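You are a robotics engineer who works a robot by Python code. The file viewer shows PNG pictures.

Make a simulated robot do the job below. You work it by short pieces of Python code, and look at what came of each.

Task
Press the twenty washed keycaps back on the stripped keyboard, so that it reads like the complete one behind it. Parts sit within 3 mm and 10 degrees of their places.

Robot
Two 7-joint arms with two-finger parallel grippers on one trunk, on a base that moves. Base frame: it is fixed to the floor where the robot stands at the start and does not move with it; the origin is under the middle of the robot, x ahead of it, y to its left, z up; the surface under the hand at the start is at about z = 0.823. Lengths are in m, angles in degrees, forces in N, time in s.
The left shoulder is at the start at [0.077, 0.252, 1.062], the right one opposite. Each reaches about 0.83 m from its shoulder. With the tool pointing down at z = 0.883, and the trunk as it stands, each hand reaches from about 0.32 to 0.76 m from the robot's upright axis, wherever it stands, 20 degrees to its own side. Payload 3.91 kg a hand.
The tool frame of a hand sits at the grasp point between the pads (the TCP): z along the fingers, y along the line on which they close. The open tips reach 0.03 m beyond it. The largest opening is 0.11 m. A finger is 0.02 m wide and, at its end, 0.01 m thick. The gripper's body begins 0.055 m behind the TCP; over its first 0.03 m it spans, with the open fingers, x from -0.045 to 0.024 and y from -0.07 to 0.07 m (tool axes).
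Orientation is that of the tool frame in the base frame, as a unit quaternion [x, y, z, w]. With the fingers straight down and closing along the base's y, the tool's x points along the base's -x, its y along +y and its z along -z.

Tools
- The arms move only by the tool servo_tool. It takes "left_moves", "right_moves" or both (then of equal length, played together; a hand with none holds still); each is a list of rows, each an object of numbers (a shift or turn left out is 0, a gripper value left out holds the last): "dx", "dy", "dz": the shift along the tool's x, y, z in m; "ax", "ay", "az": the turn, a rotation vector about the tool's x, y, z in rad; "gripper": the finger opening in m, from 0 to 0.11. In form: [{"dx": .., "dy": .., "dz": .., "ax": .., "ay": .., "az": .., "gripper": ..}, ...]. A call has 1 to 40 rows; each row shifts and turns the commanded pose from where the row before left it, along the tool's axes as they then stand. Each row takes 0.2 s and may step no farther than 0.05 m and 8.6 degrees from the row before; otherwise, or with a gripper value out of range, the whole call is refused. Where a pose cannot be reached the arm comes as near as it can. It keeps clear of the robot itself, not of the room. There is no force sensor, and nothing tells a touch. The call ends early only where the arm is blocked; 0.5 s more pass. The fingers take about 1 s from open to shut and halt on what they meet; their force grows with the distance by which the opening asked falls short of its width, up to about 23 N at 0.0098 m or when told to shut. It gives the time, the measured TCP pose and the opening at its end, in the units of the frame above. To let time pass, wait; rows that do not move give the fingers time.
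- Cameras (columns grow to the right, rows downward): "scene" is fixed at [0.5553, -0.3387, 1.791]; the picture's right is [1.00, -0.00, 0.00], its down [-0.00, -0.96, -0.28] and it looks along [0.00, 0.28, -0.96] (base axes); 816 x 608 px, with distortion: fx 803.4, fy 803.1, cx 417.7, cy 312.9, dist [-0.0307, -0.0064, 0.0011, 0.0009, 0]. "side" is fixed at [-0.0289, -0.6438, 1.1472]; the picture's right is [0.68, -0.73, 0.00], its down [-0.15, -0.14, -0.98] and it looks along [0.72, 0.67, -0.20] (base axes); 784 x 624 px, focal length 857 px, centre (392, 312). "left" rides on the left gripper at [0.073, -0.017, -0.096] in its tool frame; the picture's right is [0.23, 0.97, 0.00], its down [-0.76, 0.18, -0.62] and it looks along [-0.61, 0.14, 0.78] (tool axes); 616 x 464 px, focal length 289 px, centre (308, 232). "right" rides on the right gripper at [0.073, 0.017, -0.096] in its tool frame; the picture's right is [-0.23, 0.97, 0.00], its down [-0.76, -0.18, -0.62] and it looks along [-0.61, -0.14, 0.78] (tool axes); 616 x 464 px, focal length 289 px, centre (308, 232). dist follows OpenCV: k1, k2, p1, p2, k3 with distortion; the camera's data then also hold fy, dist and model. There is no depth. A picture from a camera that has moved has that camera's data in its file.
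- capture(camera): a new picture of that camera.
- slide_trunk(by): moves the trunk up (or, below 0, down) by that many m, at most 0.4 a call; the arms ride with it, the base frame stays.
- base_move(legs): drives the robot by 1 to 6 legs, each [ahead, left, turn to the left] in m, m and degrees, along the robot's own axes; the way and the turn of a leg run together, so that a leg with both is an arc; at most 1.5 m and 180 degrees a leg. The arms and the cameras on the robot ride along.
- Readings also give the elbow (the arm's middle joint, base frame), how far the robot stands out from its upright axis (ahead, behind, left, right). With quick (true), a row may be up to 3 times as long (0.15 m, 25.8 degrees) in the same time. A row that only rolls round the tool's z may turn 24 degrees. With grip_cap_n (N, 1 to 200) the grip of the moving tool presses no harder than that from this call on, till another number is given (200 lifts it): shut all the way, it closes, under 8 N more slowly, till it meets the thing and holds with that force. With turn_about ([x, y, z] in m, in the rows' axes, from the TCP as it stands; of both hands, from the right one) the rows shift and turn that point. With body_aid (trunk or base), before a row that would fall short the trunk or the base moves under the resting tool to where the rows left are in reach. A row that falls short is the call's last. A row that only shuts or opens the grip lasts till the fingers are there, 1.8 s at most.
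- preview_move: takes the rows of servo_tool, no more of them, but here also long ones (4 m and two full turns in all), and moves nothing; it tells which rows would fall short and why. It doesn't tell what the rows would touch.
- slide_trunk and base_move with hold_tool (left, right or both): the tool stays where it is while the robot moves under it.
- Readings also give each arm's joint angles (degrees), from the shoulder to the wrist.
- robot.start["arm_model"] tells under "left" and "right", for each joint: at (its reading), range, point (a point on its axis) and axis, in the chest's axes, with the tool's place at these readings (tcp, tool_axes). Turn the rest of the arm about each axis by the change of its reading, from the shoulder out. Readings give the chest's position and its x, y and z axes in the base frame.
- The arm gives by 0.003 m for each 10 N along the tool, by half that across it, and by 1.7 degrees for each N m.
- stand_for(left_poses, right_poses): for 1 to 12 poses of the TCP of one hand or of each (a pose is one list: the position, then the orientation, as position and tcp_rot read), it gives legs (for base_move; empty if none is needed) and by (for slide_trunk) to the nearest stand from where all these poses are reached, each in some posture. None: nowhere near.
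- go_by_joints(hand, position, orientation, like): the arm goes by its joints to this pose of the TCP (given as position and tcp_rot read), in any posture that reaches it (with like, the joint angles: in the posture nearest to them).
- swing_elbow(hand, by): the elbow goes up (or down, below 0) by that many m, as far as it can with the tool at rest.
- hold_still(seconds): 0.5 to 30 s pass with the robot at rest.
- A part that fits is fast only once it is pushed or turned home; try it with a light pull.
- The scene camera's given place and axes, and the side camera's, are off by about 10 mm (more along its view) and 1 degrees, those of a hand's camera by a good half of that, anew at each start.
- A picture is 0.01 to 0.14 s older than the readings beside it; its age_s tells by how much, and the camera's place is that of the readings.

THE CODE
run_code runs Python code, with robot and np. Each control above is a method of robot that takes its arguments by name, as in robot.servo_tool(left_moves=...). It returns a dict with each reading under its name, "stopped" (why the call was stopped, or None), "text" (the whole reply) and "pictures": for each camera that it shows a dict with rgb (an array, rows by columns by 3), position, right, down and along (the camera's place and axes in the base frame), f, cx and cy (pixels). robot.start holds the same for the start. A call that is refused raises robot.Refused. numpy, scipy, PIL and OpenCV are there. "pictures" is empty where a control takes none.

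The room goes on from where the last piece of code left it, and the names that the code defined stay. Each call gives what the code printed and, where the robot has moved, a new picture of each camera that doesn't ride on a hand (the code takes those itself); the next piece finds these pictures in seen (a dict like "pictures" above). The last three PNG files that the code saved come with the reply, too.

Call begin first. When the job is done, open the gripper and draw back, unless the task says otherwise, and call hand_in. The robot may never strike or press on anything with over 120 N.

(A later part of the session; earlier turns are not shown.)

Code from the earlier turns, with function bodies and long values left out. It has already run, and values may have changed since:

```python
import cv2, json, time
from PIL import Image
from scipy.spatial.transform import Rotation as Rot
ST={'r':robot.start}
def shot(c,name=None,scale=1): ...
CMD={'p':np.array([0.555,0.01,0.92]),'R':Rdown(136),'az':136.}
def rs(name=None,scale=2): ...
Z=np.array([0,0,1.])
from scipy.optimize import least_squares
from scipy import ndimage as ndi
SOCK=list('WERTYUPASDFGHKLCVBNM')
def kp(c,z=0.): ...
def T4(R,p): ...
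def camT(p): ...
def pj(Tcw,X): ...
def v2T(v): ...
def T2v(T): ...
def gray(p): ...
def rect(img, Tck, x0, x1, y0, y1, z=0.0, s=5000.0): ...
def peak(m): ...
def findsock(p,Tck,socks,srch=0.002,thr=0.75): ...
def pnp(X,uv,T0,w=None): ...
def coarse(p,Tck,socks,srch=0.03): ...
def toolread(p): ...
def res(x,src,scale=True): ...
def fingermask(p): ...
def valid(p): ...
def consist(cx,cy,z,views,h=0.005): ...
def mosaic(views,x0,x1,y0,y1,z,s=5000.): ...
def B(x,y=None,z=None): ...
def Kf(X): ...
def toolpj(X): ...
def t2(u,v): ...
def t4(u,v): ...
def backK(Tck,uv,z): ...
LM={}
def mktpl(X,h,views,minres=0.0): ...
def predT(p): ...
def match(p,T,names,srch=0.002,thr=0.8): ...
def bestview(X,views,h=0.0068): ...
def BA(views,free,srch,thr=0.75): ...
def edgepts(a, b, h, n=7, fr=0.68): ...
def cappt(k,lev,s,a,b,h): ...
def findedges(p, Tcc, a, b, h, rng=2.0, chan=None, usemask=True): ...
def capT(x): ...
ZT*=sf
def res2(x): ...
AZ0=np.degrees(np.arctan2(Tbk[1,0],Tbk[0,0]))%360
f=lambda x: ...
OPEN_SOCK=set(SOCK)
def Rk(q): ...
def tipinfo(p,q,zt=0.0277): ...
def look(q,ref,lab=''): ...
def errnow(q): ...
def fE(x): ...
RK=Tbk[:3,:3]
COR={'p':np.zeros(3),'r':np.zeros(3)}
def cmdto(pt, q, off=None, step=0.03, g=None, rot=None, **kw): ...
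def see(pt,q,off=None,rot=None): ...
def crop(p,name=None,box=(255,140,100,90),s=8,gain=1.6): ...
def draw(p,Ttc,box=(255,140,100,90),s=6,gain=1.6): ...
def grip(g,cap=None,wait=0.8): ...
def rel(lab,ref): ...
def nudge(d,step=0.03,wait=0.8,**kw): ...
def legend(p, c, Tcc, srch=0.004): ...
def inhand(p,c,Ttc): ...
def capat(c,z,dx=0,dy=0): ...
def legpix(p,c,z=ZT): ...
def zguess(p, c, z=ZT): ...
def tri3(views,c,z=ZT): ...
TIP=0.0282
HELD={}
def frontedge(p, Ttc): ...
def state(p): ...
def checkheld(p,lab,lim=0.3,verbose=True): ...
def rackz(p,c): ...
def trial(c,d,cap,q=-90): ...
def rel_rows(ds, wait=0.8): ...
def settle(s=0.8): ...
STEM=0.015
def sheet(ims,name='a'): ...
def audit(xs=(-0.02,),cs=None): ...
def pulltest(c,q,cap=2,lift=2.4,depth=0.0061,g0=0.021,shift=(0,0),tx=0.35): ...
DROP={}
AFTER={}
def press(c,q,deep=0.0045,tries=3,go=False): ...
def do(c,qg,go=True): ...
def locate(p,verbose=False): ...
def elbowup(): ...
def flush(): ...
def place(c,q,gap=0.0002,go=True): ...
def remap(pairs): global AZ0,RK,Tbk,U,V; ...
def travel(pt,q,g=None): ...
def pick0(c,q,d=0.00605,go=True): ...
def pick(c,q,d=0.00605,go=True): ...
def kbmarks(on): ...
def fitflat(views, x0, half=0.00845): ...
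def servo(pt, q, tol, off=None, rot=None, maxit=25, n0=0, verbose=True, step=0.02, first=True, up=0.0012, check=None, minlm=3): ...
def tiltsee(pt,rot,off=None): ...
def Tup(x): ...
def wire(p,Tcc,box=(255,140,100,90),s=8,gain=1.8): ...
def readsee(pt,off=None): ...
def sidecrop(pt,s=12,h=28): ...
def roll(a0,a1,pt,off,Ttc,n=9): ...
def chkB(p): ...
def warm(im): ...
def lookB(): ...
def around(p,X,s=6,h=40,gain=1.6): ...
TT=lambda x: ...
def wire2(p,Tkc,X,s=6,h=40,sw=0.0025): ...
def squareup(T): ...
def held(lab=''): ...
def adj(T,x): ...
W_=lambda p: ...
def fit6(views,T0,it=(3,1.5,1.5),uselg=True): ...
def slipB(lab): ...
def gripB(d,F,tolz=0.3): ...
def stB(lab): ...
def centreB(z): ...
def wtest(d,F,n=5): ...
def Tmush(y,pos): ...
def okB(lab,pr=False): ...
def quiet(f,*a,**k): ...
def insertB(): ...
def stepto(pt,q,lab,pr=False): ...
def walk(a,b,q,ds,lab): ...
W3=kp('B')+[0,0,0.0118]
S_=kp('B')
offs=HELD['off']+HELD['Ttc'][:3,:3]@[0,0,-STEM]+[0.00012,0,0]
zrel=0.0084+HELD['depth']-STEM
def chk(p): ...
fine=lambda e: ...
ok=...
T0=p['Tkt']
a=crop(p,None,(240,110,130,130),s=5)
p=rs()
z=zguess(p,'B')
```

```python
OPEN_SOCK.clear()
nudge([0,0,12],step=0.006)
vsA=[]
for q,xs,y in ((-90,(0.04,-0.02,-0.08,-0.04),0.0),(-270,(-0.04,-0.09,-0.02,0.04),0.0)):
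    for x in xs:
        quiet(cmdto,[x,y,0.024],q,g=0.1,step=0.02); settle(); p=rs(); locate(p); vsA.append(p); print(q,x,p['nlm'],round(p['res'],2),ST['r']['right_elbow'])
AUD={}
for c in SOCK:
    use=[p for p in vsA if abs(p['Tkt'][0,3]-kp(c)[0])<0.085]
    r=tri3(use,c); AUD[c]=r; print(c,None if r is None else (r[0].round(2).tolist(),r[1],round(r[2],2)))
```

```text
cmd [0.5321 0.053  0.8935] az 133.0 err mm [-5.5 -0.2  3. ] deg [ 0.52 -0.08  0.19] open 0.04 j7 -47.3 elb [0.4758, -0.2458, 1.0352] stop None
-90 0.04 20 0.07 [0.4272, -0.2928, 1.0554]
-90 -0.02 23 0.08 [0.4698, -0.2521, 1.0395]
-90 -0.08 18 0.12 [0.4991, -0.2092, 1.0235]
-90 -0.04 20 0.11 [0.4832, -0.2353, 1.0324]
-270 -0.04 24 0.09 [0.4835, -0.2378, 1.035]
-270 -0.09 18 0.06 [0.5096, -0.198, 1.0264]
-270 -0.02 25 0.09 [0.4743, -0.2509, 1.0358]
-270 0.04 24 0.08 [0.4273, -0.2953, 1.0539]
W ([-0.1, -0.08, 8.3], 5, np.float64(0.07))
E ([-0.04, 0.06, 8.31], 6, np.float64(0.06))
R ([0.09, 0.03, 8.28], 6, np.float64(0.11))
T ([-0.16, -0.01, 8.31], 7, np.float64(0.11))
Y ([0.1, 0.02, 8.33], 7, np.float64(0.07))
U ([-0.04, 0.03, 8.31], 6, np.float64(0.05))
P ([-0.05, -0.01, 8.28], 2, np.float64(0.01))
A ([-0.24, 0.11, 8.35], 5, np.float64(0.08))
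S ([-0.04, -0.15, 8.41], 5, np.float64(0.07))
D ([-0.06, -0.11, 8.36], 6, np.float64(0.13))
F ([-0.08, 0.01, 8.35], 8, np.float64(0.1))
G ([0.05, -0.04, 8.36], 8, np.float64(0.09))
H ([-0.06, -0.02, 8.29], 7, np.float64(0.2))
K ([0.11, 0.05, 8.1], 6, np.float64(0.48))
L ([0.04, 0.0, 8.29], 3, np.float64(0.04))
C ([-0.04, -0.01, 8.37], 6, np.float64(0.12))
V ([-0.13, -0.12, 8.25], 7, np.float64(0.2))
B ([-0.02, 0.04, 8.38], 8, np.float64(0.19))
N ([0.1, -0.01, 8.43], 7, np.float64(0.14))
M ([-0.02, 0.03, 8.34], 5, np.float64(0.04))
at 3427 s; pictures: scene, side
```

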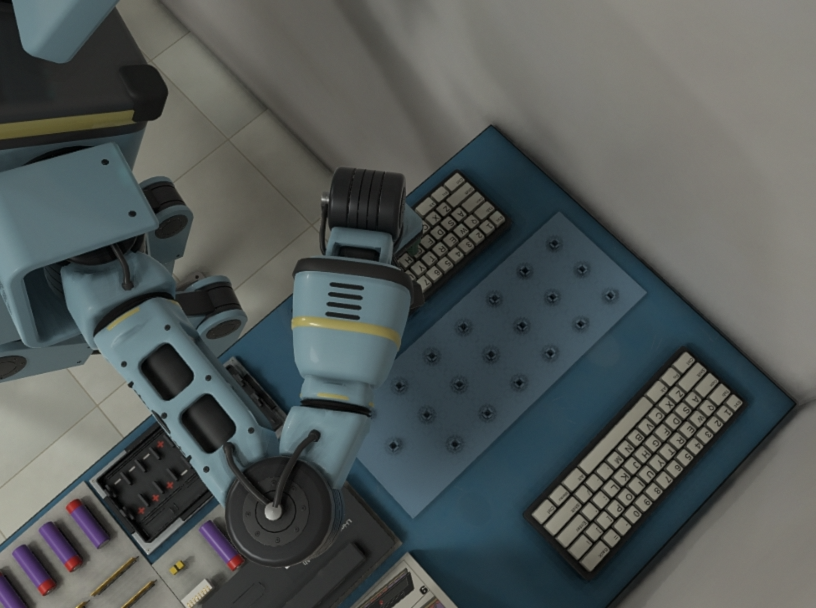

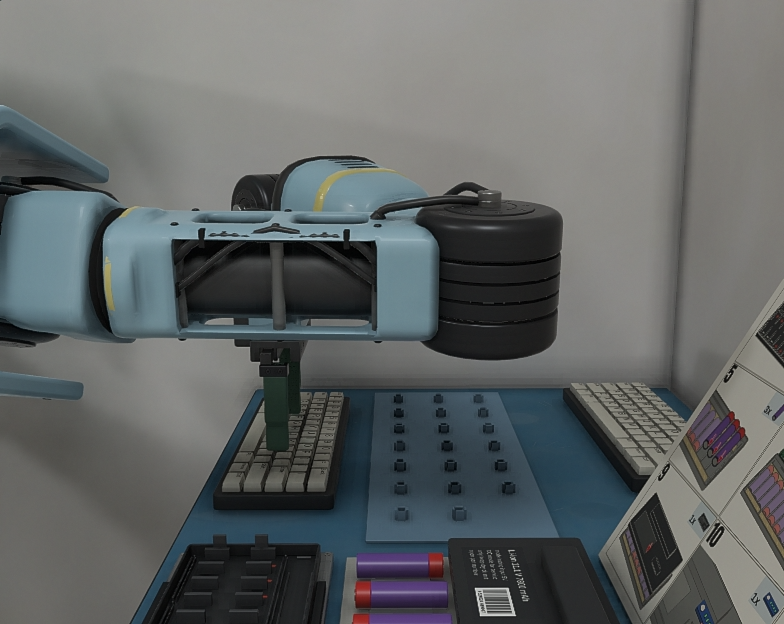

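```python
def views_at(c,qs,offsx=(-0.012,0.012),z=0.02):
    out=[]
    for q in qs:
        for dx in offsx:
            for dy in (0.0,):
                pt=kp(c)+[dx,dy,z]; travel_lo=quiet(cmdto,pt,q,g=0.1,step=0.02); settle(); p=rs(); locate(p); out.append(p)
    return out
for p in vsA:
    T=p['Tck']@capat('K',ZT); lg=legend(p,'K',T); print(p['Tkt'][:2,3].round(3),None if lg is None else lg.round(2))
vK=views_at('K',(-270,-90))
for c in 'KLMNUHP':
    r=tri3(vK,c); print(c,None if r is None else (r[0].round(2).tolist(),r[1],round(r[2],2)))
```

```text
[ 0.041 -0.001] [0.07 0.08 0.91]
[-0.018 -0.002] [0.03 0.06 0.88]
[-0.079 -0.   ] [0.09 0.13 0.76]
[-0.041  0.   ] [ 0.21 -0.24  0.8 ]
[-0.04 -0.  ] [0.01 0.16 0.95]
[-0.09  -0.003] [0.02 0.18 0.94]
[-0.021 -0.002] [0.05 0.16 0.95]
[ 0.04  -0.002] [0.1  0.17 0.9 ]
K ([0.08, 0.12, 8.15], 4, np.float64(0.04))
L ([0.05, 0.0, 8.28], 4, np.float64(0.04))
M ([-0.0, 0.03, 8.36], 4, np.float64(0.04))
N ([0.09, -0.04, 8.3], 4, np.float64(0.07))
U ([-0.05, 0.02, 8.3], 4, np.float64(0.04))
H ([-0.08, -0.04, 8.24], 4, np.float64(0.06))
P ([-0.06, 0.01, 8.3], 4, np.float64(0.01))
at 3437 s; pictures: scene, side
```

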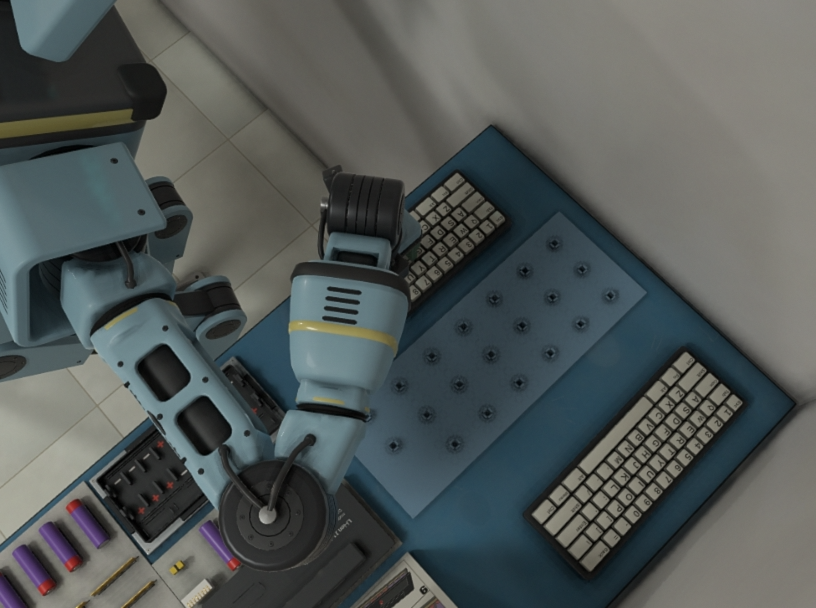

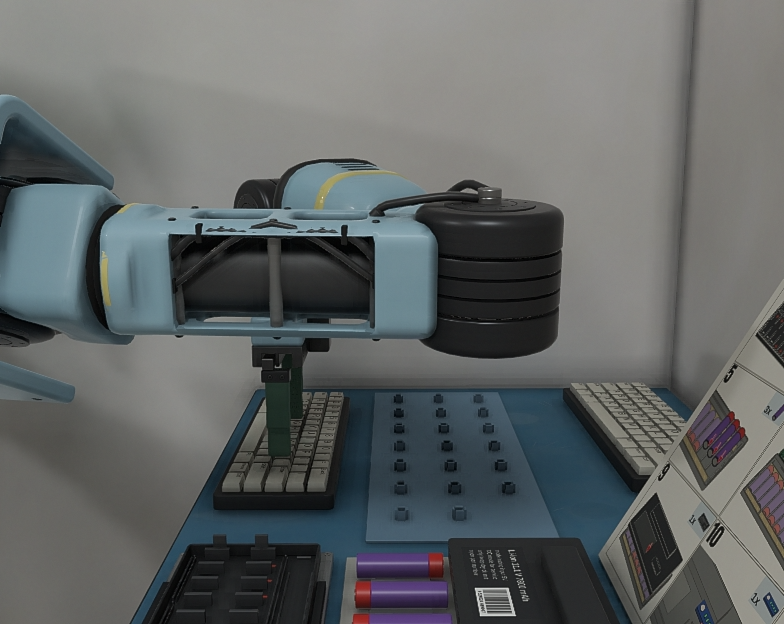

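```python
def press2(c,q,deep):
    S_=kp(c,ZT)
    quiet(cmdto,S_+[0,0,0.012],q,step=0.01); grip(0.0,10,0.5)
    p,e,good=quiet(servo,S_+[0,0,0.002],q,[0.4,0.4,0.7],verbose=False,step=0.005)
    d=0.002+e[2]+deep; z0=ST['r']['right_position'][2] if 'right_position' in ST['r'] else None
    rel_rows([-Z*d/4]*4,1.2); p,e2,er=see(S_,q); print(c,'hover',(e*1000).round(2),'pressed: tip',(e2*1000).round(2),er.round(2))
    rel_rows([Z*d/4]*4+[Z*0.008],0); grip(0.06)
press2('K',-90,0.0062)
vK2=views_at('K',(-90,-270))
for c in 'KLMNUHP':
    r=tri3(vK2,c); print(c,None if r is None else (r[0].round(2).tolist(),r[1],round(r[2],2)))
```

```text
K hover [ 0.18 -0.18  0.01] pressed: tip [-0.1  -1.31  0.34] [-0.27  0.6   0.04]
K ([0.14, 0.14, 8.13], 4, np.float64(0.02))
L ([0.06, 0.0, 8.29], 4, np.float64(0.05))
M ([0.0, 0.02, 8.36], 4, np.float64(0.06))
N ([0.09, -0.03, 8.29], 4, np.float64(0.06))
U ([-0.05, 0.04, 8.29], 4, np.float64(0.05))
H ([-0.07, -0.04, 8.25], 4, np.float64(0.05))
P ([-0.04, -0.01, 8.27], 4, np.float64(0.07))
at 3462 s; pictures: scene, side
```

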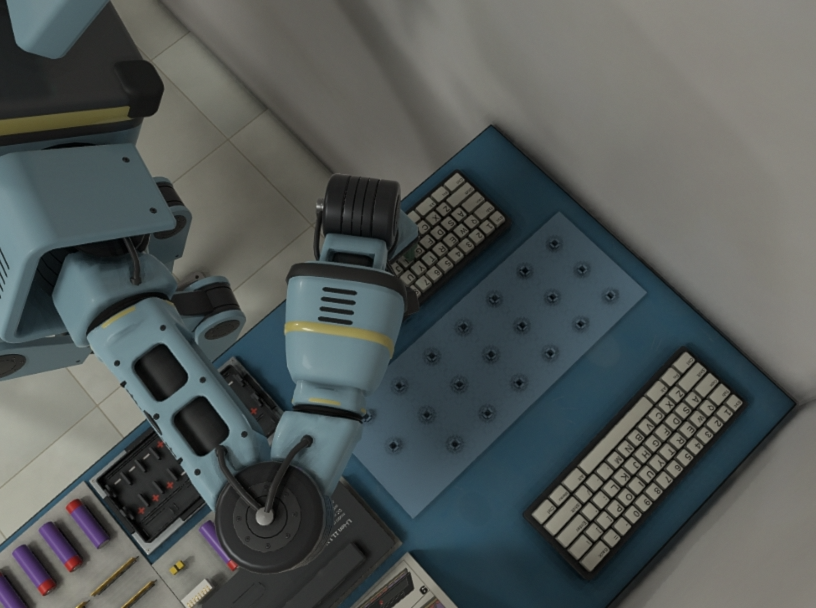

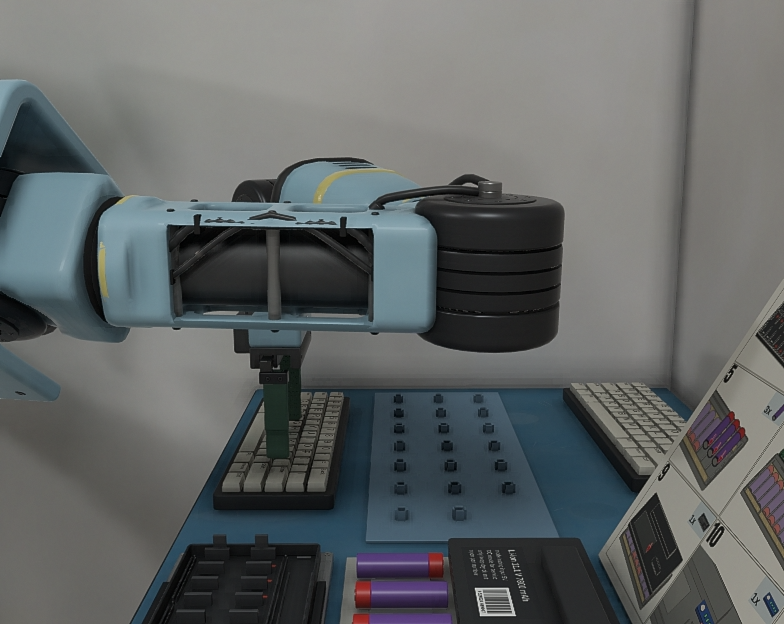

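```python
def ztf(pa,pb,X,h=0.0036,z=ZT):
    hp=lambda a:a-ndi.gaussian_filter(a,8)
    ga,gb=np.log(gray(pa)+5),np.log(gray(pb)+5); H=h+0.0015
    A=hp(rect(ga,pa['Tck'],X[0]-H,X[0]+H,X[1]-H,X[1]+H,z,10000)); Bm=hp(rect(gb,pb['Tck'],X[0]-H,X[0]+H,X[1]-H,X[1]+H,z,10000))
    pk=peak(cv2.matchTemplate(Bm.astype(np.float32),A[15:-15,15:-15].astype(np.float32),cv2.TM_CCOEFF_NORMED))
    if pk is None or pk[2]<0.8: return np.nan
    X=np.r_[X[:2],z]; ua=pj(pa['Tck'],X)[0]; ub=pj(pb['Tck'],X+[pk[0]/1e4,-pk[1]/1e4,0])[0]
    return least_squares(lambda y:np.r_[pj(pa['Tck'],y)[0]-ua,pj(pb['Tck'],y)[0]-ub],X,x_scale=1e-3).x[2]*1000
PT=kp('K')-kp('H'); PT=PT[0]/2
pos={c:kp(c) for c in 'KLMNUHPYB'}; pos['J']=kp('K')-[PT,0,0]; pos['I']=kp('U')+[PT,0,0]; pos['O']=kp('U')+[2*PT,0,0]
for c,X in pos.items():
    X=X+[-0.0022,0.0022,0]; zs_=[ztf(pa,pb,X) for pa in (vK[:2]+vK2[2:]) for pb in (vK[2:]+vK2[:2])]
    print(c,np.nanmean(zs_).round(2),np.nanstd(zs_).round(2),np.isfinite(zs_).sum())
im=[np.clip(rect(gray(p),p['Tck'],kp('K')[0]-0.032,kp('K')[0]+0.032,-0.014,0.014,0.0081,16000)*1.3,0,255).astype(np.uint8) for p in (vK2[0],vK2[2])]
Image.fromarray(np.vstack(im)).save('a.png')
```

```text
K 8.11 0.03 16
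L 8.25 0.01 16
M 8.38 0.02 16
N 8.35 0.02 16
U 8.33 0.02 16
H 8.24 0.02 16
P 8.3 0.02 16
Y 8.29 0.01 8
B 8.34 0.01 8
J 8.28 0.02 16
I 8.2 0.04 16
O 8.26 0.01 16
at 3462 s; pictures: a.png
```

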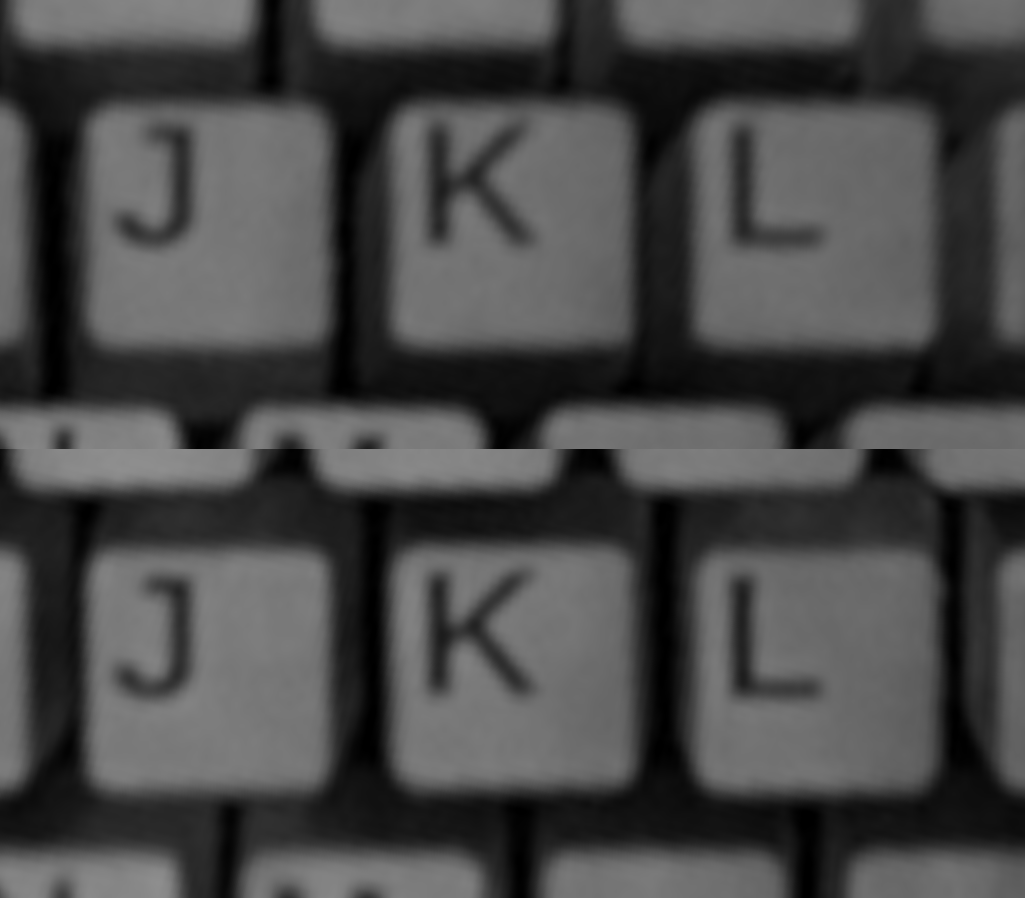

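```python
def presscorner(c,q,deep=0.005,rot=(6,6,0)):
    rot=np.array(rot,float); Rg=Rot.from_rotvec(np.radians(rot)).as_matrix()@Rk(q)
    cs=[np.array([a*0.0085,b*0.008,TIP]) for a in(-1,1) for b in(-1,1)]; off=min(cs,key=lambda v:(Rg@v)[2])
    S_=kp(c,ZT)
    quiet(cmdto,S_+[0,0,0.016],q,step=0.01); grip(0.0,10,0.5)
    quiet(cmdto,S_+[0,0,0.010],q,off=off,rot=rot,step=0.005); settle()
    p,e,good=quiet(servo,S_+[0,0,0.0025],q,[0.5,0.5,0.7],off=off,rot=rot,verbose=False,step=0.004)
    d=0.0025+e[2]+deep
    rel_rows([-Z*d/4]*4,1.2); p,e2,er=see(S_,q,off,rot); print(c,'corner',off,'hover',(e*1000).round(2),'pressed: corner at',(e2*1000).round(2),er.round(2),p['nlm'])
    t=crop(p,None,(240,110,130,130),s=5)
    rel_rows([Z*d/4]*4+[Z*0.008],0); quiet(cmdto,S_+[0,0,0.016],q,step=0.005); grip(0.06); return t
t=presscorner('K',-270)
vK3=views_at('K',(-270,-90))
for c in 'KLMNUHP':
    r=tri3(vK3,c); print(c,None if r is None else (r[0].round(2).tolist(),r[1],round(r[2],2)))
Image.fromarray(t).save('a.png')
```

```text
K corner [-0.0085  0.008   0.0282] hover [ 0.37 -0.16 -0.19] pressed: corner at [ 0.33 -0.37 -0.47] [-0.21  0.31  0.26] 30
K ([0.04, 0.04, 8.37], 4, np.float64(0.04))
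L ([0.05, -0.01, 8.31], 4, np.float64(0.05))
M ([-0.0, 0.03, 8.36], 4, np.float64(0.04))
N ([0.09, -0.0, 8.36], 4, np.float64(0.14))
U ([-0.05, 0.03, 8.3], 4, np.float64(0.05))
H ([-0.05, -0.04, 8.24], 4, np.float64(0.09))
P ([-0.05, -0.01, 8.29], 4, np.float64(0.04))
at 3490 s; pictures: scene, side, a.png
```

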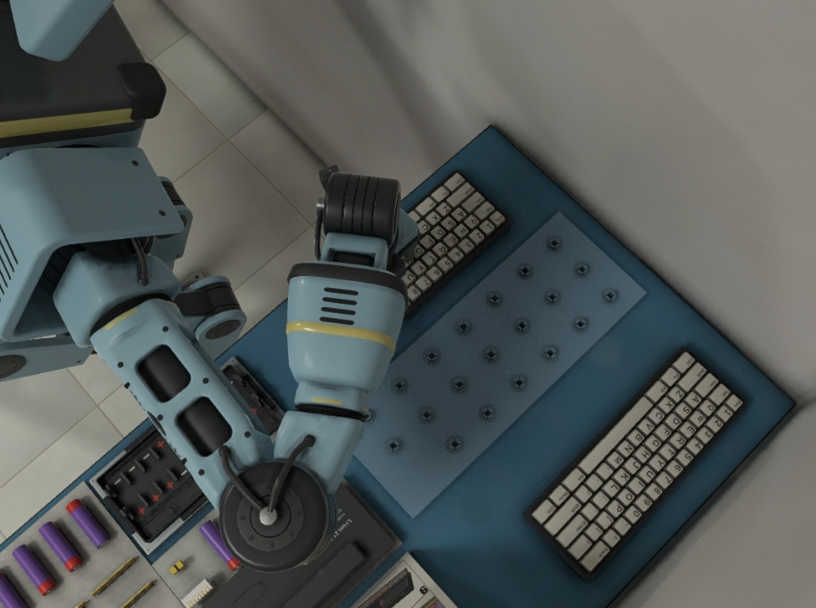

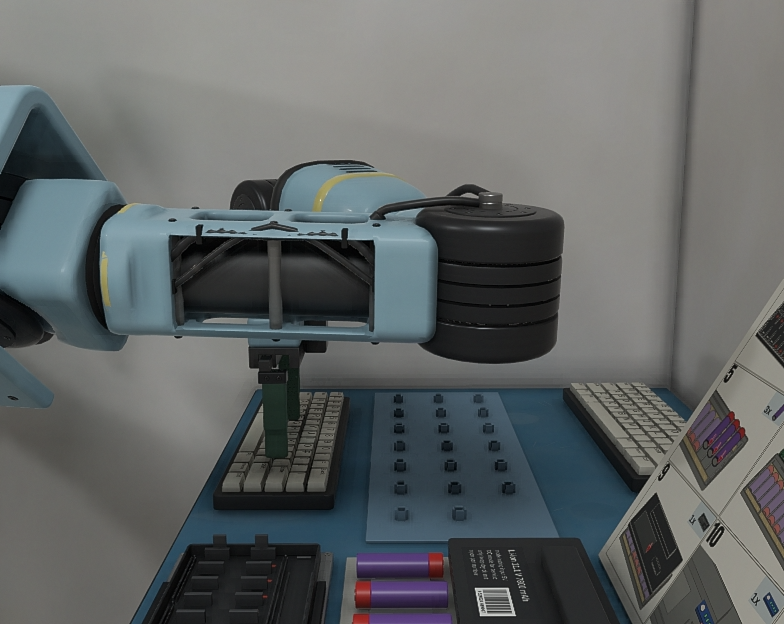

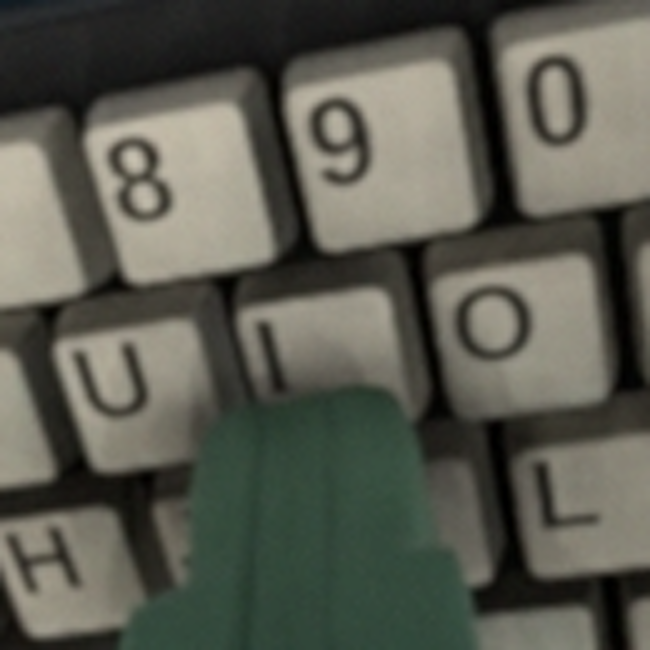

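```python
VA={-90:[],-270:[]}
for q,xs in ((-90,(0.065,0.035,0.005,-0.025,-0.055,-0.08,-0.105)),(-270,(-0.105,-0.08,-0.055,-0.025,0.005,0.035,0.065))):
    if q==-270: quiet(cmdto,[-0.04,0,0.024],-90,step=0.02); quiet(cmdto,[-0.04,0,0.024],-270,step=0.02)
    for x in xs:
        quiet(cmdto,[x,0.0,0.022],q,g=0.1,step=0.015); settle(); p=rs(); locate(p); VA[q].append(p)
pos={c:kp(c) for c in SOCK}
pos.update(J=kp('K')-[PT,0,0],I=kp('U')+[PT,0,0],O=kp('U')+[2*PT,0,0],Q=kp('W')-[PT,0,0],X=kp('C')-[PT,0,0],Z=kp('C')-[2*PT,0,0])
ZF={}
for row in ('QWERTYUIOP','ASDFGHJKL','ZXCVBNM'):
    o_=[]
    for c in row:
        X=pos[c]+[-0.0022,0.0022,0]; near=lambda L:[p for p in L if abs(p['Tkt'][0,3]-X[0])<0.034]
        zs_=[ztf(pa,pb,X) for pa in near(VA[-90]) for pb in near(VA[-270])]; ZF[c]=np.nanmedian(zs_)
        o_.append('%s%s %.2f(%d,%.2f)'%(c,'' if c in SOCK else '*',ZF[c],np.isfinite(zs_).sum(),np.nanstd(zs_)))
    print('  '.join(o_))
for c in SOCK:
    r=tri3([p for p in VA[-90]+VA[-270] if abs(p['Tkt'][0,3]-kp(c)[0])<0.034],c); print(c,None if r is None else (r[0].round(2).tolist(),r[1],round(float(r[2]),2)),end='; ')
```

```text
Q* 8.27(4,0.01)  W 8.33(6,0.02)  E 8.35(4,0.00)  R 8.29(9,0.02)  T 8.29(4,0.00)  Y 8.34(4,0.03)  U 8.33(9,0.02)  I* 8.25(4,0.03)  O* 8.27(4,0.01)  P 8.33(4,0.01)
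A 8.34(4,0.01)  S 8.39(9,0.01)  D 8.39(4,0.01)  F 8.37(4,0.01)  G 8.36(9,0.01)  H 8.26(4,0.01)  J* 8.29(4,0.03)  K 8.32(6,0.02)  L 8.28(4,0.01)
Z* 8.31(4,0.02)  X* 8.32(9,0.01)  C 8.37(9,0.02)  V 8.27(4,0.03)  B 8.33(4,0.02)  N 8.36(9,0.02)  M 8.40(4,0.02)
W ([-0.09, -0.07, 8.33], 6, 0.08); E ([-0.04, 0.07, 8.32], 4, 0.07); R ([0.09, 0.04, 8.28], 6, 0.1); T ([-0.17, -0.0, 8.3], 5, 0.03); Y ([0.1, 0.01, 8.31], 4, 0.02); U ([-0.05, 0.04, 8.29], 5, 0.05); P ([-0.05, -0.01, 8.3], 4, 0.02); A ([-0.23, 0.12, 8.34], 4, 0.06); S ([-0.03, -0.14, 8.42], 6, 0.07); D ([-0.05, -0.1, 8.38], 4, 0.1); F ([-0.09, 0.02, 8.35], 4, 0.03); G ([0.05, -0.03, 8.37], 6, 0.02); H ([-0.05, -0.03, 8.25], 4, 0.03); K ([0.04, 0.03, 8.36], 6, 0.07); L ([0.06, -0.01, 8.33], 4, 0.04); C ([-0.03, -0.01, 8.36], 6, 0.11); V ([-0.14, -0.13, 8.25], 4, 0.08); B ([-0.03, 0.04, 8.33], 4, 0.04); N ([0.09, 0.01, 8.35], 6, 0.09); M ([-0.01, 0.02, 8.39], 4, 0.04);
at 3519 s; pictures: scene, side
```

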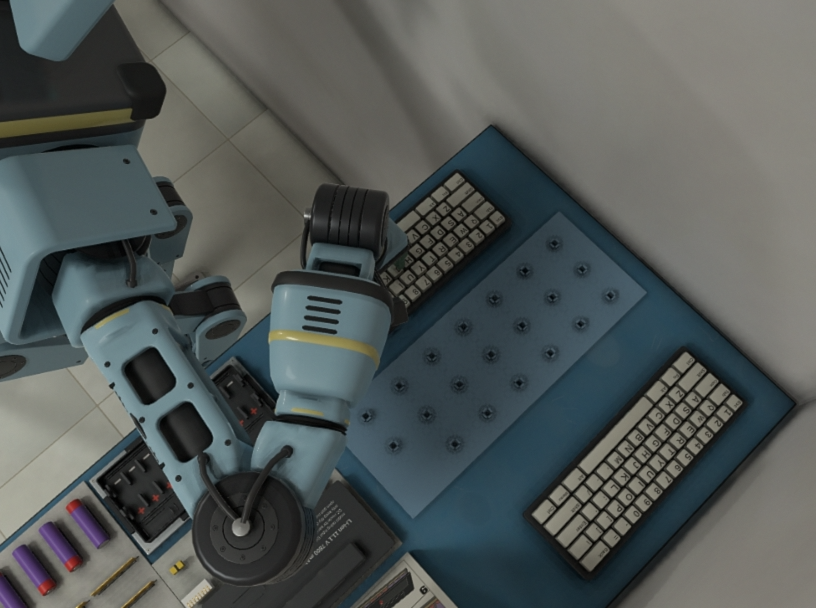

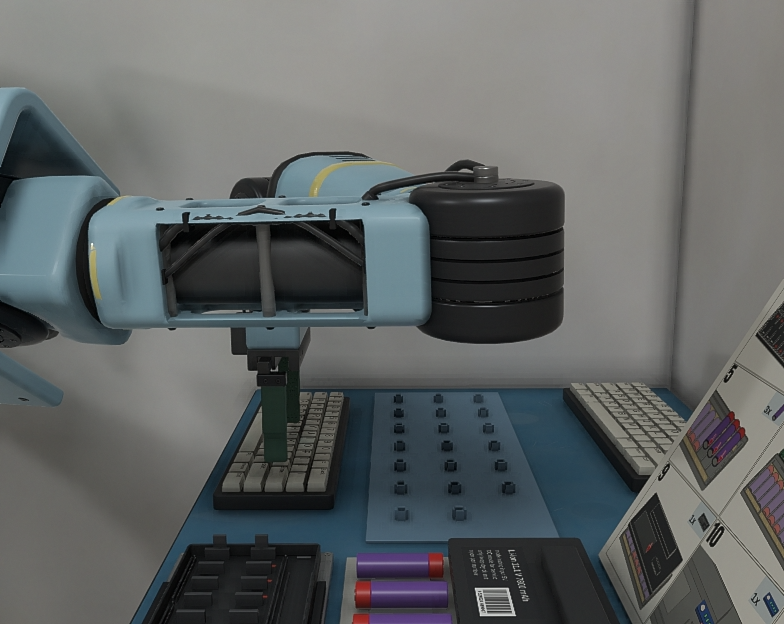

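```python
def meas(c):
    vv_=[]
    for q in ((-270,-90) if CMD['az']-AZ0<-180 else (-90,-270)):
        x=kp(c)[0]
        if abs((CMD['az']-AZ0)-q)>45 and x<-0.04:
            quiet(cmdto,[-0.04,0,0.024],round((CMD['az']-AZ0)/90)*90,step=0.02); quiet(cmdto,[-0.04,0,0.024],q,step=0.02)
        for dx in (-0.01,0.012):
            quiet(cmdto,[x+dx,0,0.022],q,g=0.1,step=0.015); settle(); p=rs(); locate(p); vv_.append(p)
    r=tri3(vv_,c); X=kp(c)+[-0.0022,0.0022,0]
    print('   ',c,'now',r[0].round(2),'free %.2f'%np.nanmedian([ztf(a,b,X) for a in vv_[:2] for b in vv_[2:]]),'before %.2f'%ZF[c])
for c in 'LHRA':
    q=round((CMD['az']-AZ0)/90)*90
    presscorner(c,q); meas(c)
print(ST['r']['right_elbow'])
```

```text
L corner [-0.0085  0.008   0.0282] hover [ 0.37 -0.05  0.14] pressed: corner at [-0.25 -0.79 -0.3 ] [-0.7   0.04  0.13] 29
    L now [ 0.06 -0.01  8.32] free 8.27 before 8.28
H corner [ 0.0085 -0.008   0.0282] hover [ 0.24 -0.08 -0.61] pressed: corner at [ 0.02 -0.28 -0.39] [-0.2  -0.12  0.14] 29
    H now [-0.06 -0.03  8.26] free 8.27 before 8.26
R corner [-0.0085  0.008   0.0282] hover [-0.18  0.37 -0.5 ] pressed: corner at [-0.4   0.35 -0.22] [-0.39 -0.25  0.22] 17
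    R now [0.09 0.03 8.28] free 8.30 before 8.29
A corner [ 0.0085 -0.008   0.0282] hover [0.44 0.16 0.03] pressed: corner at [-0.39  0.96 -0.07] [-0.59 -0.11  0.18] 17
    A now [-0.22  0.13  8.32] free 8.34 before 8.34
[0.5065, -0.1927, 0.9986]
at 3652 s; pictures: scene, side
```

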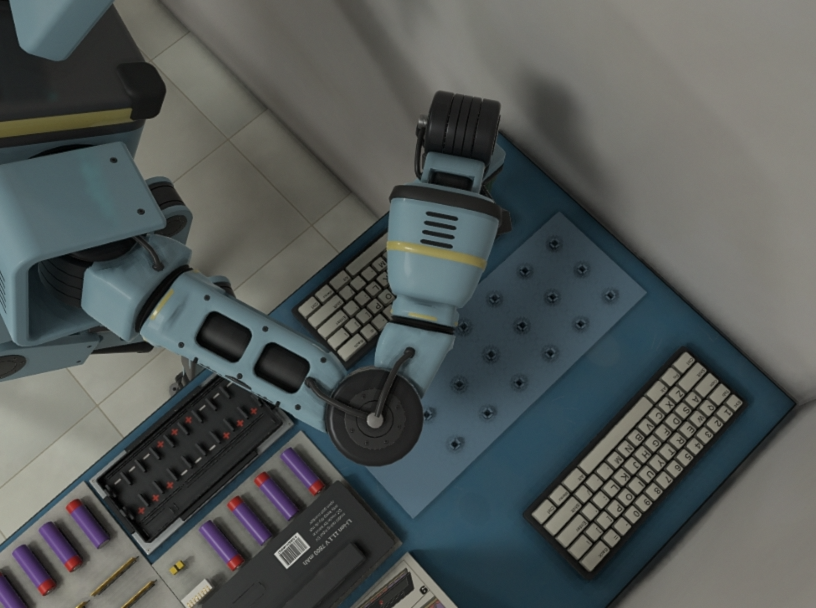

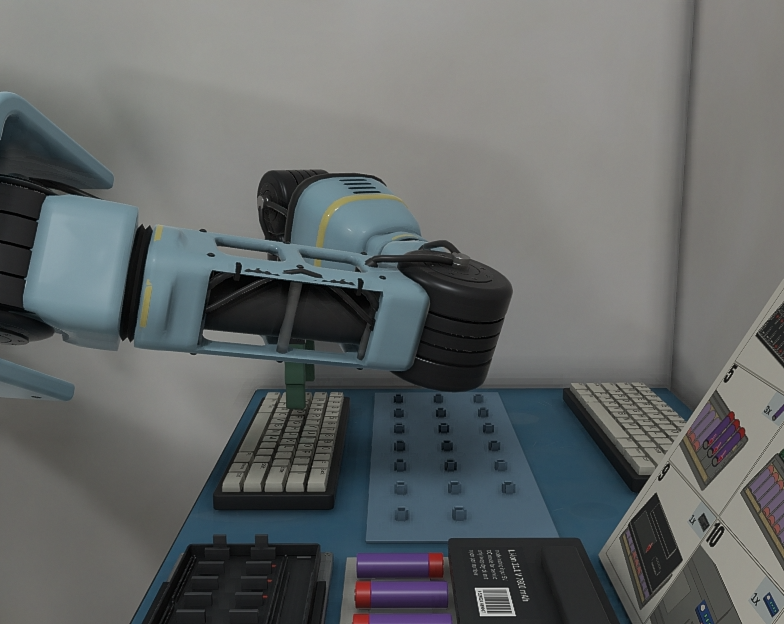

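```python
quiet(cmdto,[-0.02,0,0.04],-270,g=0.11,step=0.02); quiet(cmdto,[0.0,0.0,0.06],-90,step=0.02); quiet(cmdto,[0.0,0.02,0.06],-90,step=0.02); settle()
pa=rs(); locate(pa)
for n in LM:
    if n[0]=='h': LM[n]['on']=True
quiet(cmdto,[0.0,0.15,0.065],-90,step=0.02); print(ST['r']['right_elbow'])
quiet(cmdto,[0.0,0.29,0.065],-90,step=0.02); settle(); pb=rs(); pb['Tck']=predT(pb); print(ST['r']['right_elbow'],pa['nlm'])
def rectc(p,x0,x1,y0,y1,z,s=4500): return np.dstack([rect(p['rgb'][...,k].astype(np.float32),p['Tck'],x0,x1,y0,y1,z,s) for k in range(3)])
A=rectc(pa,-0.16,0.16,-0.06,0.06,0.0083); Bm=rectc(pb,-0.16,0.16,0.26,0.40,0.0083)
Image.fromarray(np.clip(np.vstack([Bm,A])*1.4,0,255).astype(np.uint8)).save('a.png')
sc=shot('scene'); 
```

```text
[0.4206, -0.2982, 1.0584]
[0.4481, -0.2764, 1.0415] 28
at 3664 s; pictures: scene, side, a.png
```

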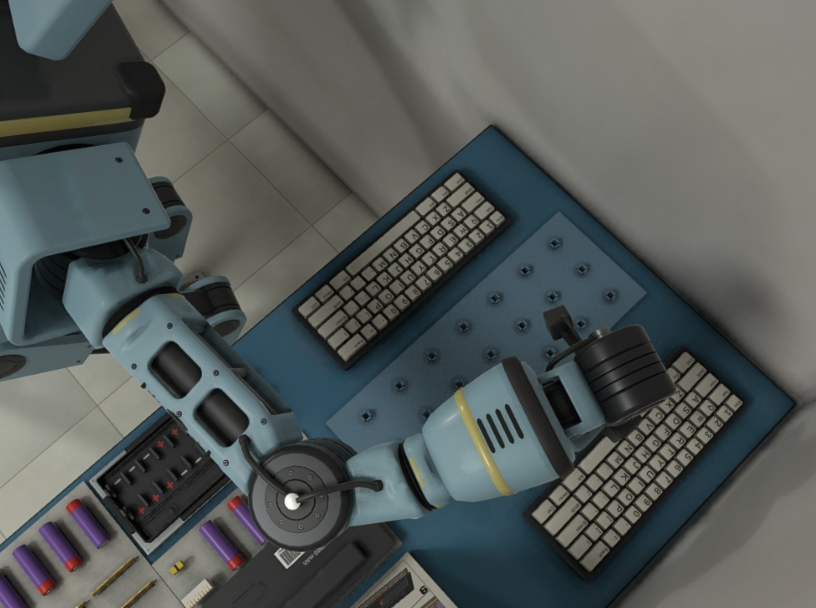

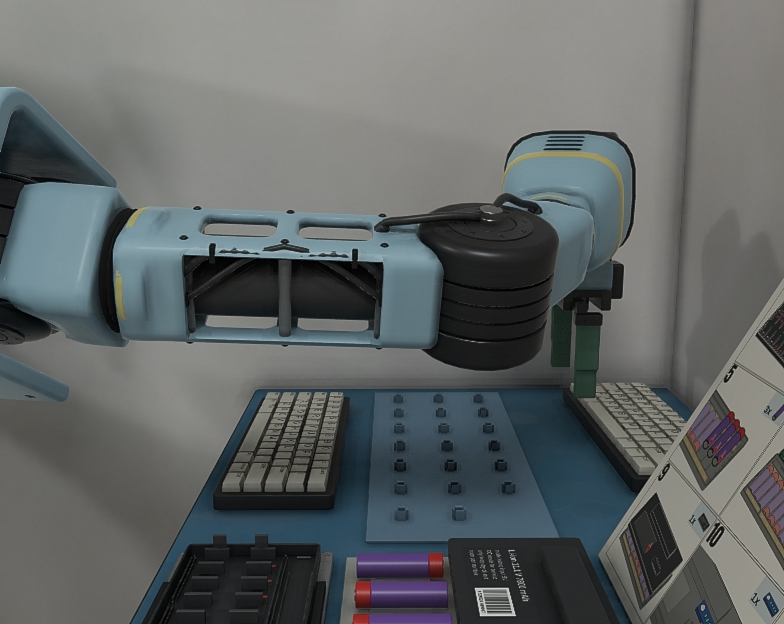

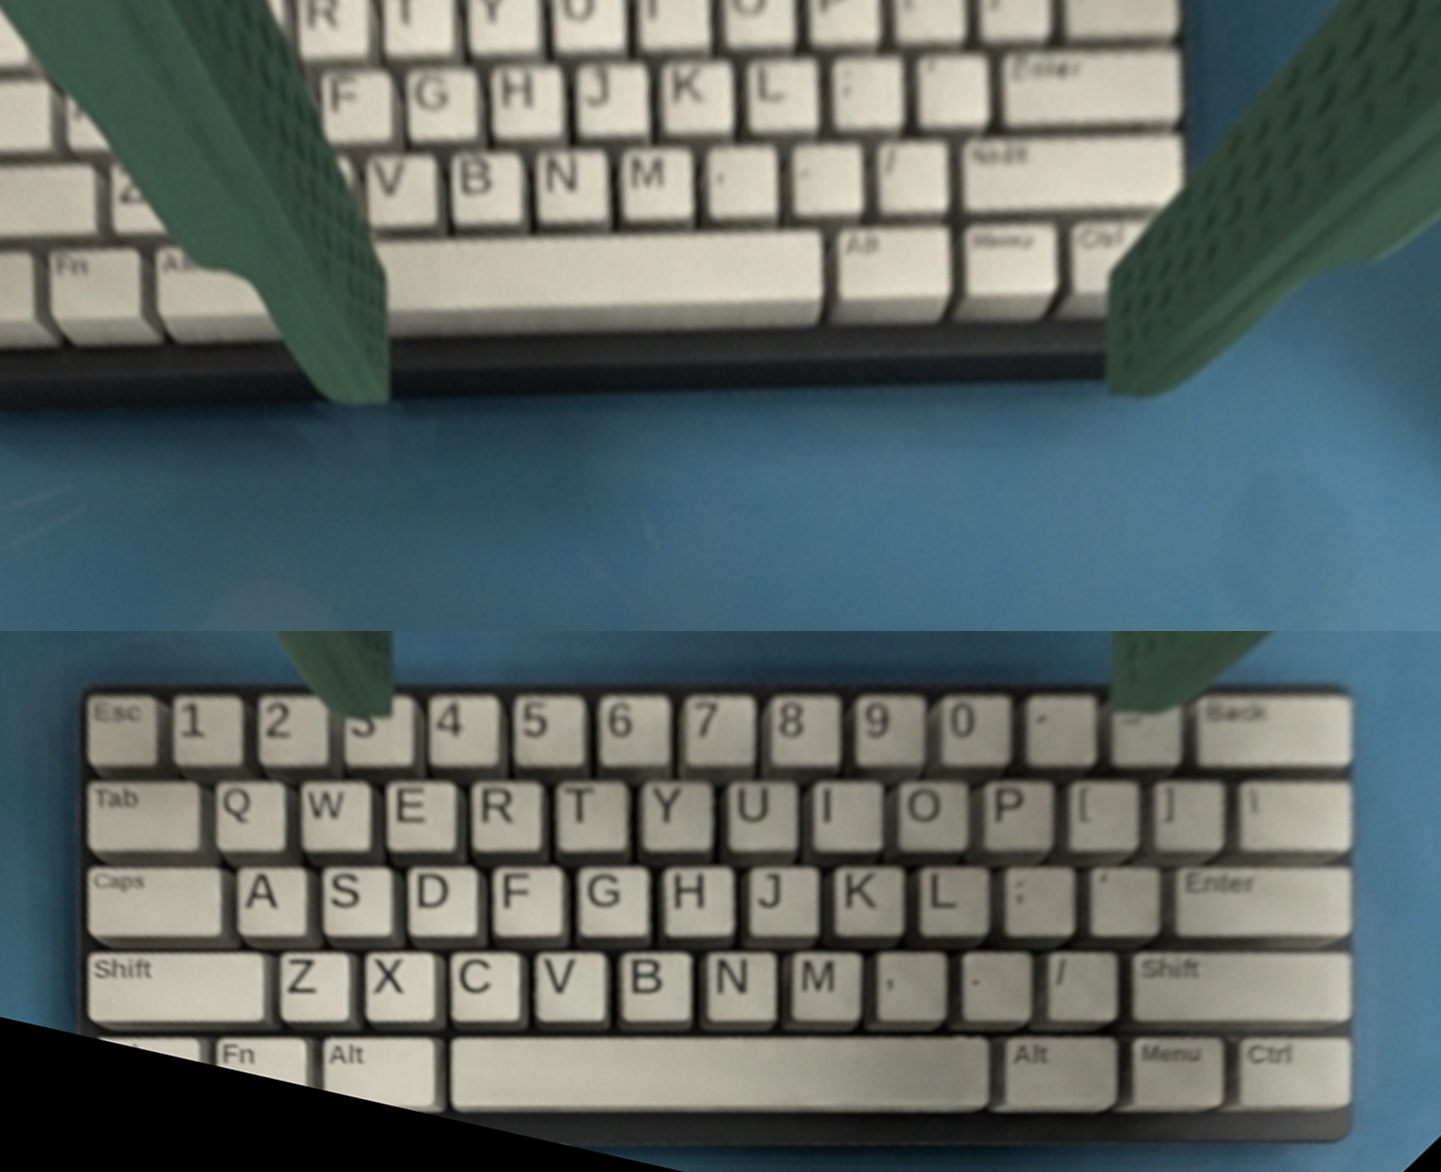

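```python
quiet(cmdto,[-0.035,0.33,0.075],-90,step=0.015); settle(); pb=rs(); pb['Tck']=predT(pb)
Bm=rectc(pb,-0.197,0.123,0.325,0.445,0.0083)
Image.fromarray(np.clip(np.vstack([Bm,A])*1.4,0,255).astype(np.uint8)).save('a.png')
quiet(cmdto,[0.0,0.2,0.12],-90,step=0.02); quiet(cmdto,[0.03,0.11,0.2],-90,step=0.02,g=0.11); settle(1.0)
print(ST['r']['text'][:900])
sc=shot('scene'); s0=robot.start['pictures']['scene']
Image.fromarray(np.hstack([s0['rgb'],sc['rgb']])).save('b.png')
```

```text
t: 3670.6
left_position: [0.1701, 0.4859, 1.0816]
left_tcp_rot: [-0.269, 0.963, -0.001, -0.004]
left_opening: 0.11
left_joint angles: [155.5, 56.0, -79.9, 133.8, -49.0, 102.6, -95.2]
left_elbow: [-0.0238, 0.7098, 1.1842]
right_position: [0.6027, -0.0765, 1.0489]
right_tcp_rot: [0.399, 0.917, -0.001, -0.003]
right_opening: 0.1099
right_joint angles: [166.1, 84.2, -105.9, 108.0, -76.1, 115.4, -76.0]
right_elbow: [0.4282, -0.29, 1.1029]
trunk travel left (down, up): [-0.325, 0.189]
robot x, y, heading: [0.0254, 0.1423, 30.9]
stands out: [0.457, 0.311, 0.579, 0.645]
chest position: [0.074, 0.1737, 1.0759]
chest axes: [[0.7288, 0.4319, -0.5314], [-0.5098, 0.8603, 0.0], [0.4571, 0.2709, 0.8471]]
at 3671 s; pictures: scene, side, a.png, b.png
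```

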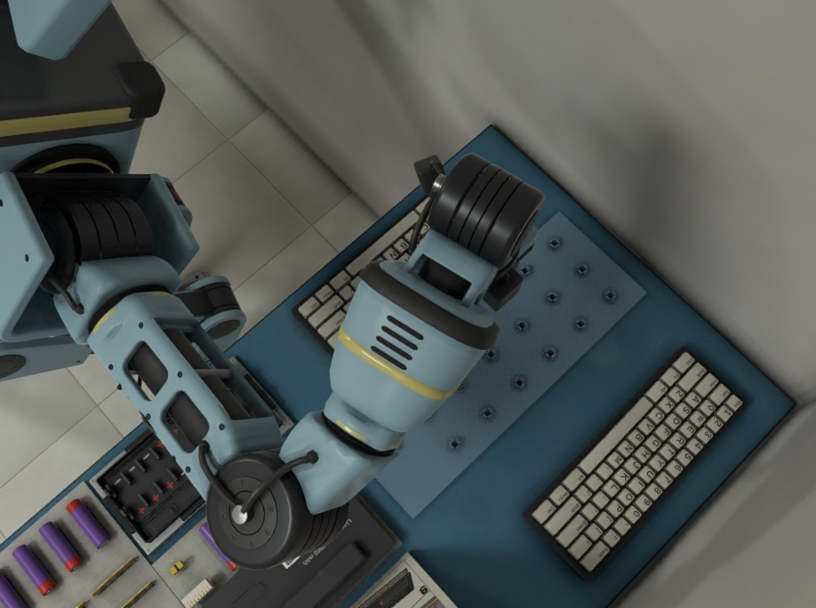

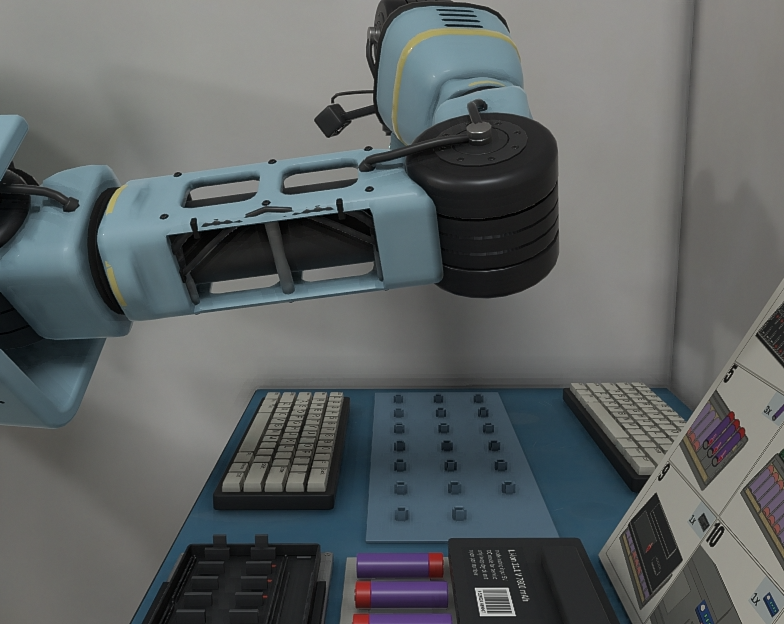

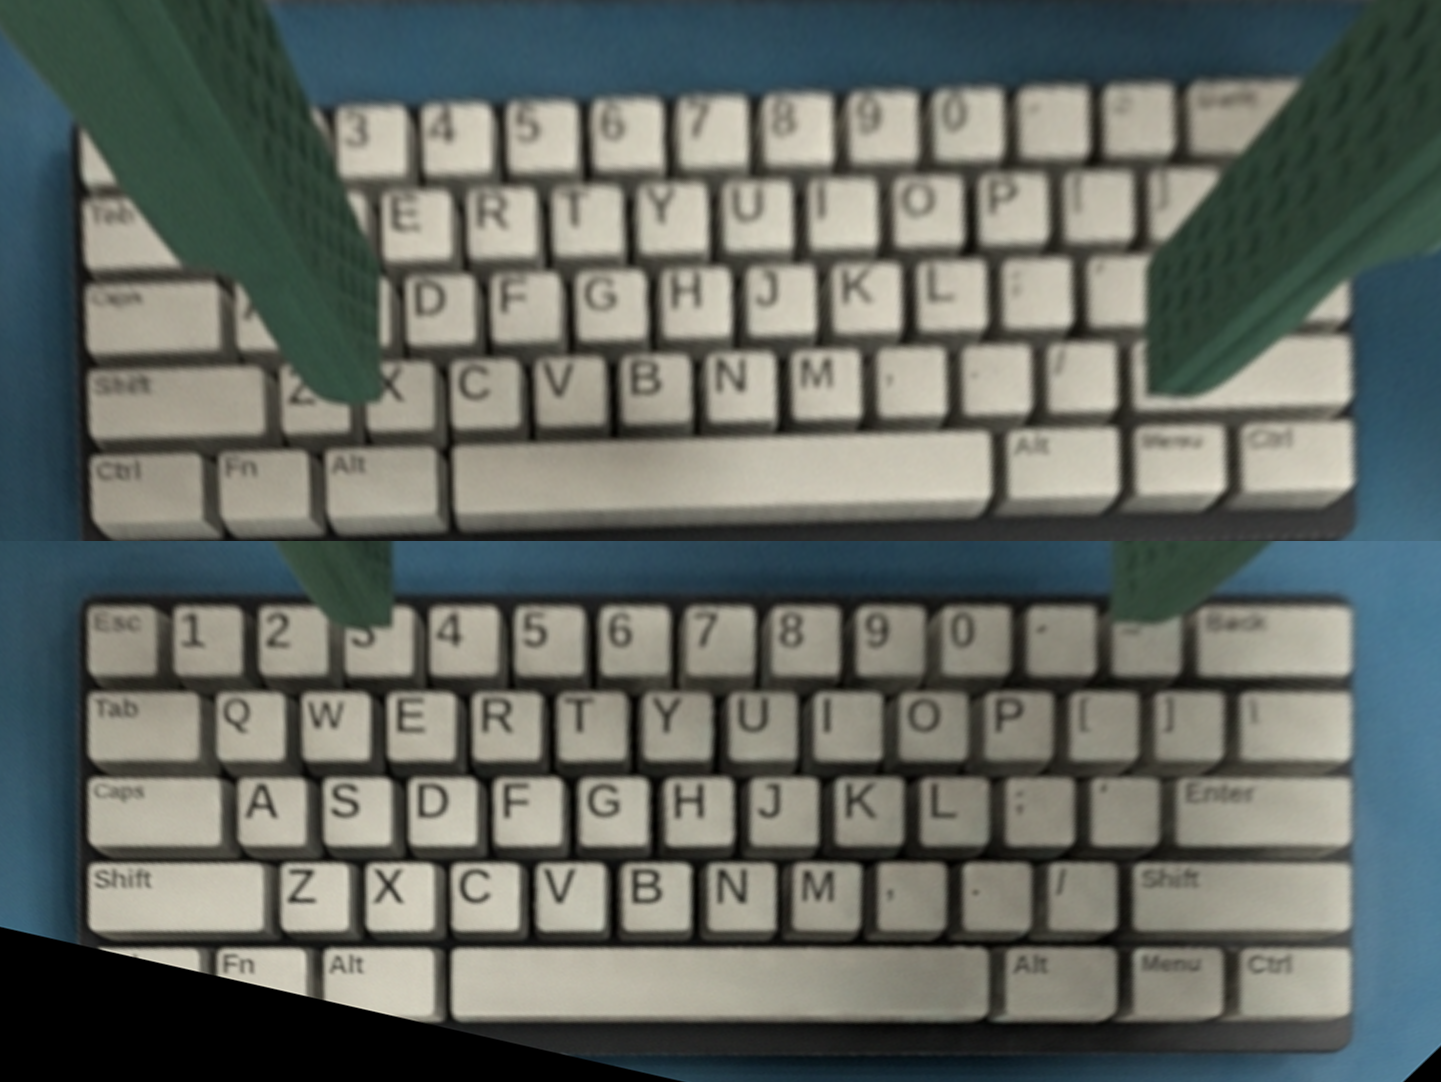

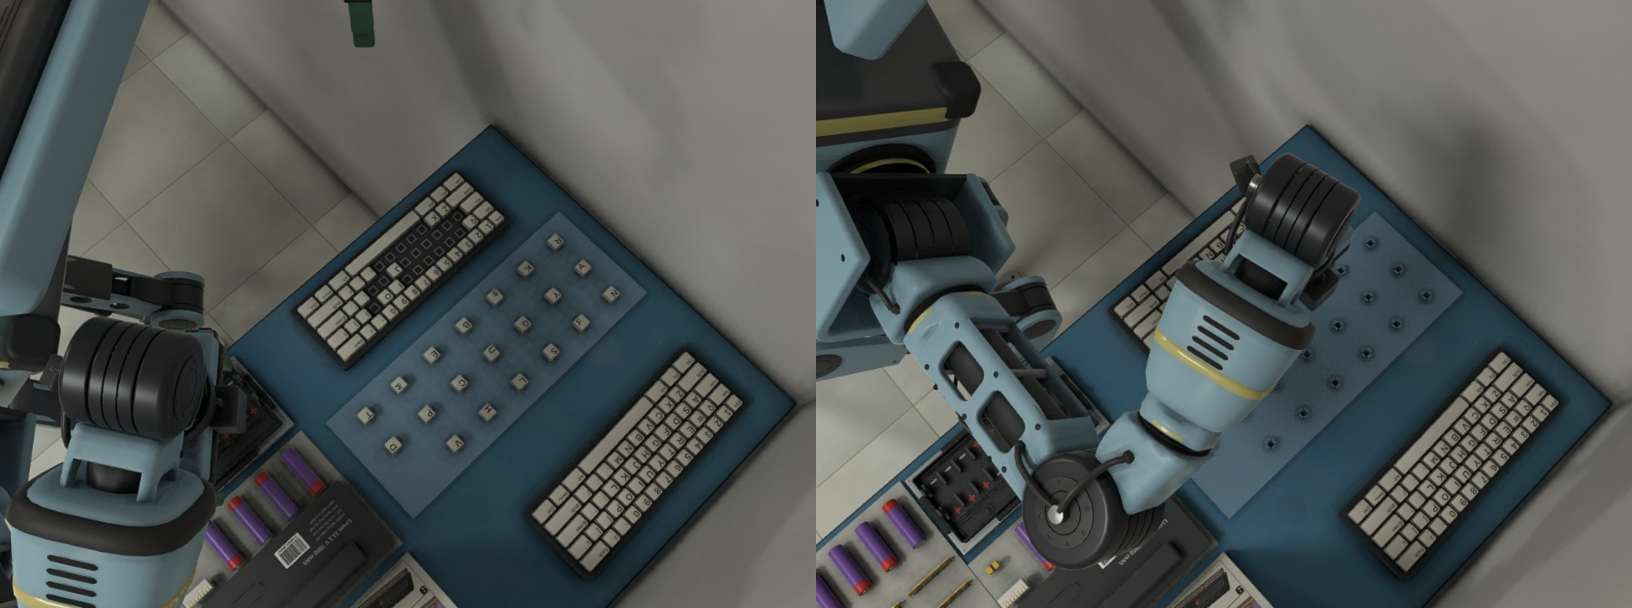

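```python
acc=np.mean([shot('scene')['rgb'].astype(np.float32) for _ in range(4)],0)
M=cv2.getRotationMatrix2D((668,428),137,7); M[:,2]+=np.array([600,400])-np.array([668,428])
Image.fromarray(np.clip(cv2.warpAffine(acc,M,(1200,800),flags=cv2.INTER_CUBIC)*1.5,0,255).astype(np.uint8)).save('a.png')
```

```text
at 3671 s; pictures: a.png
```

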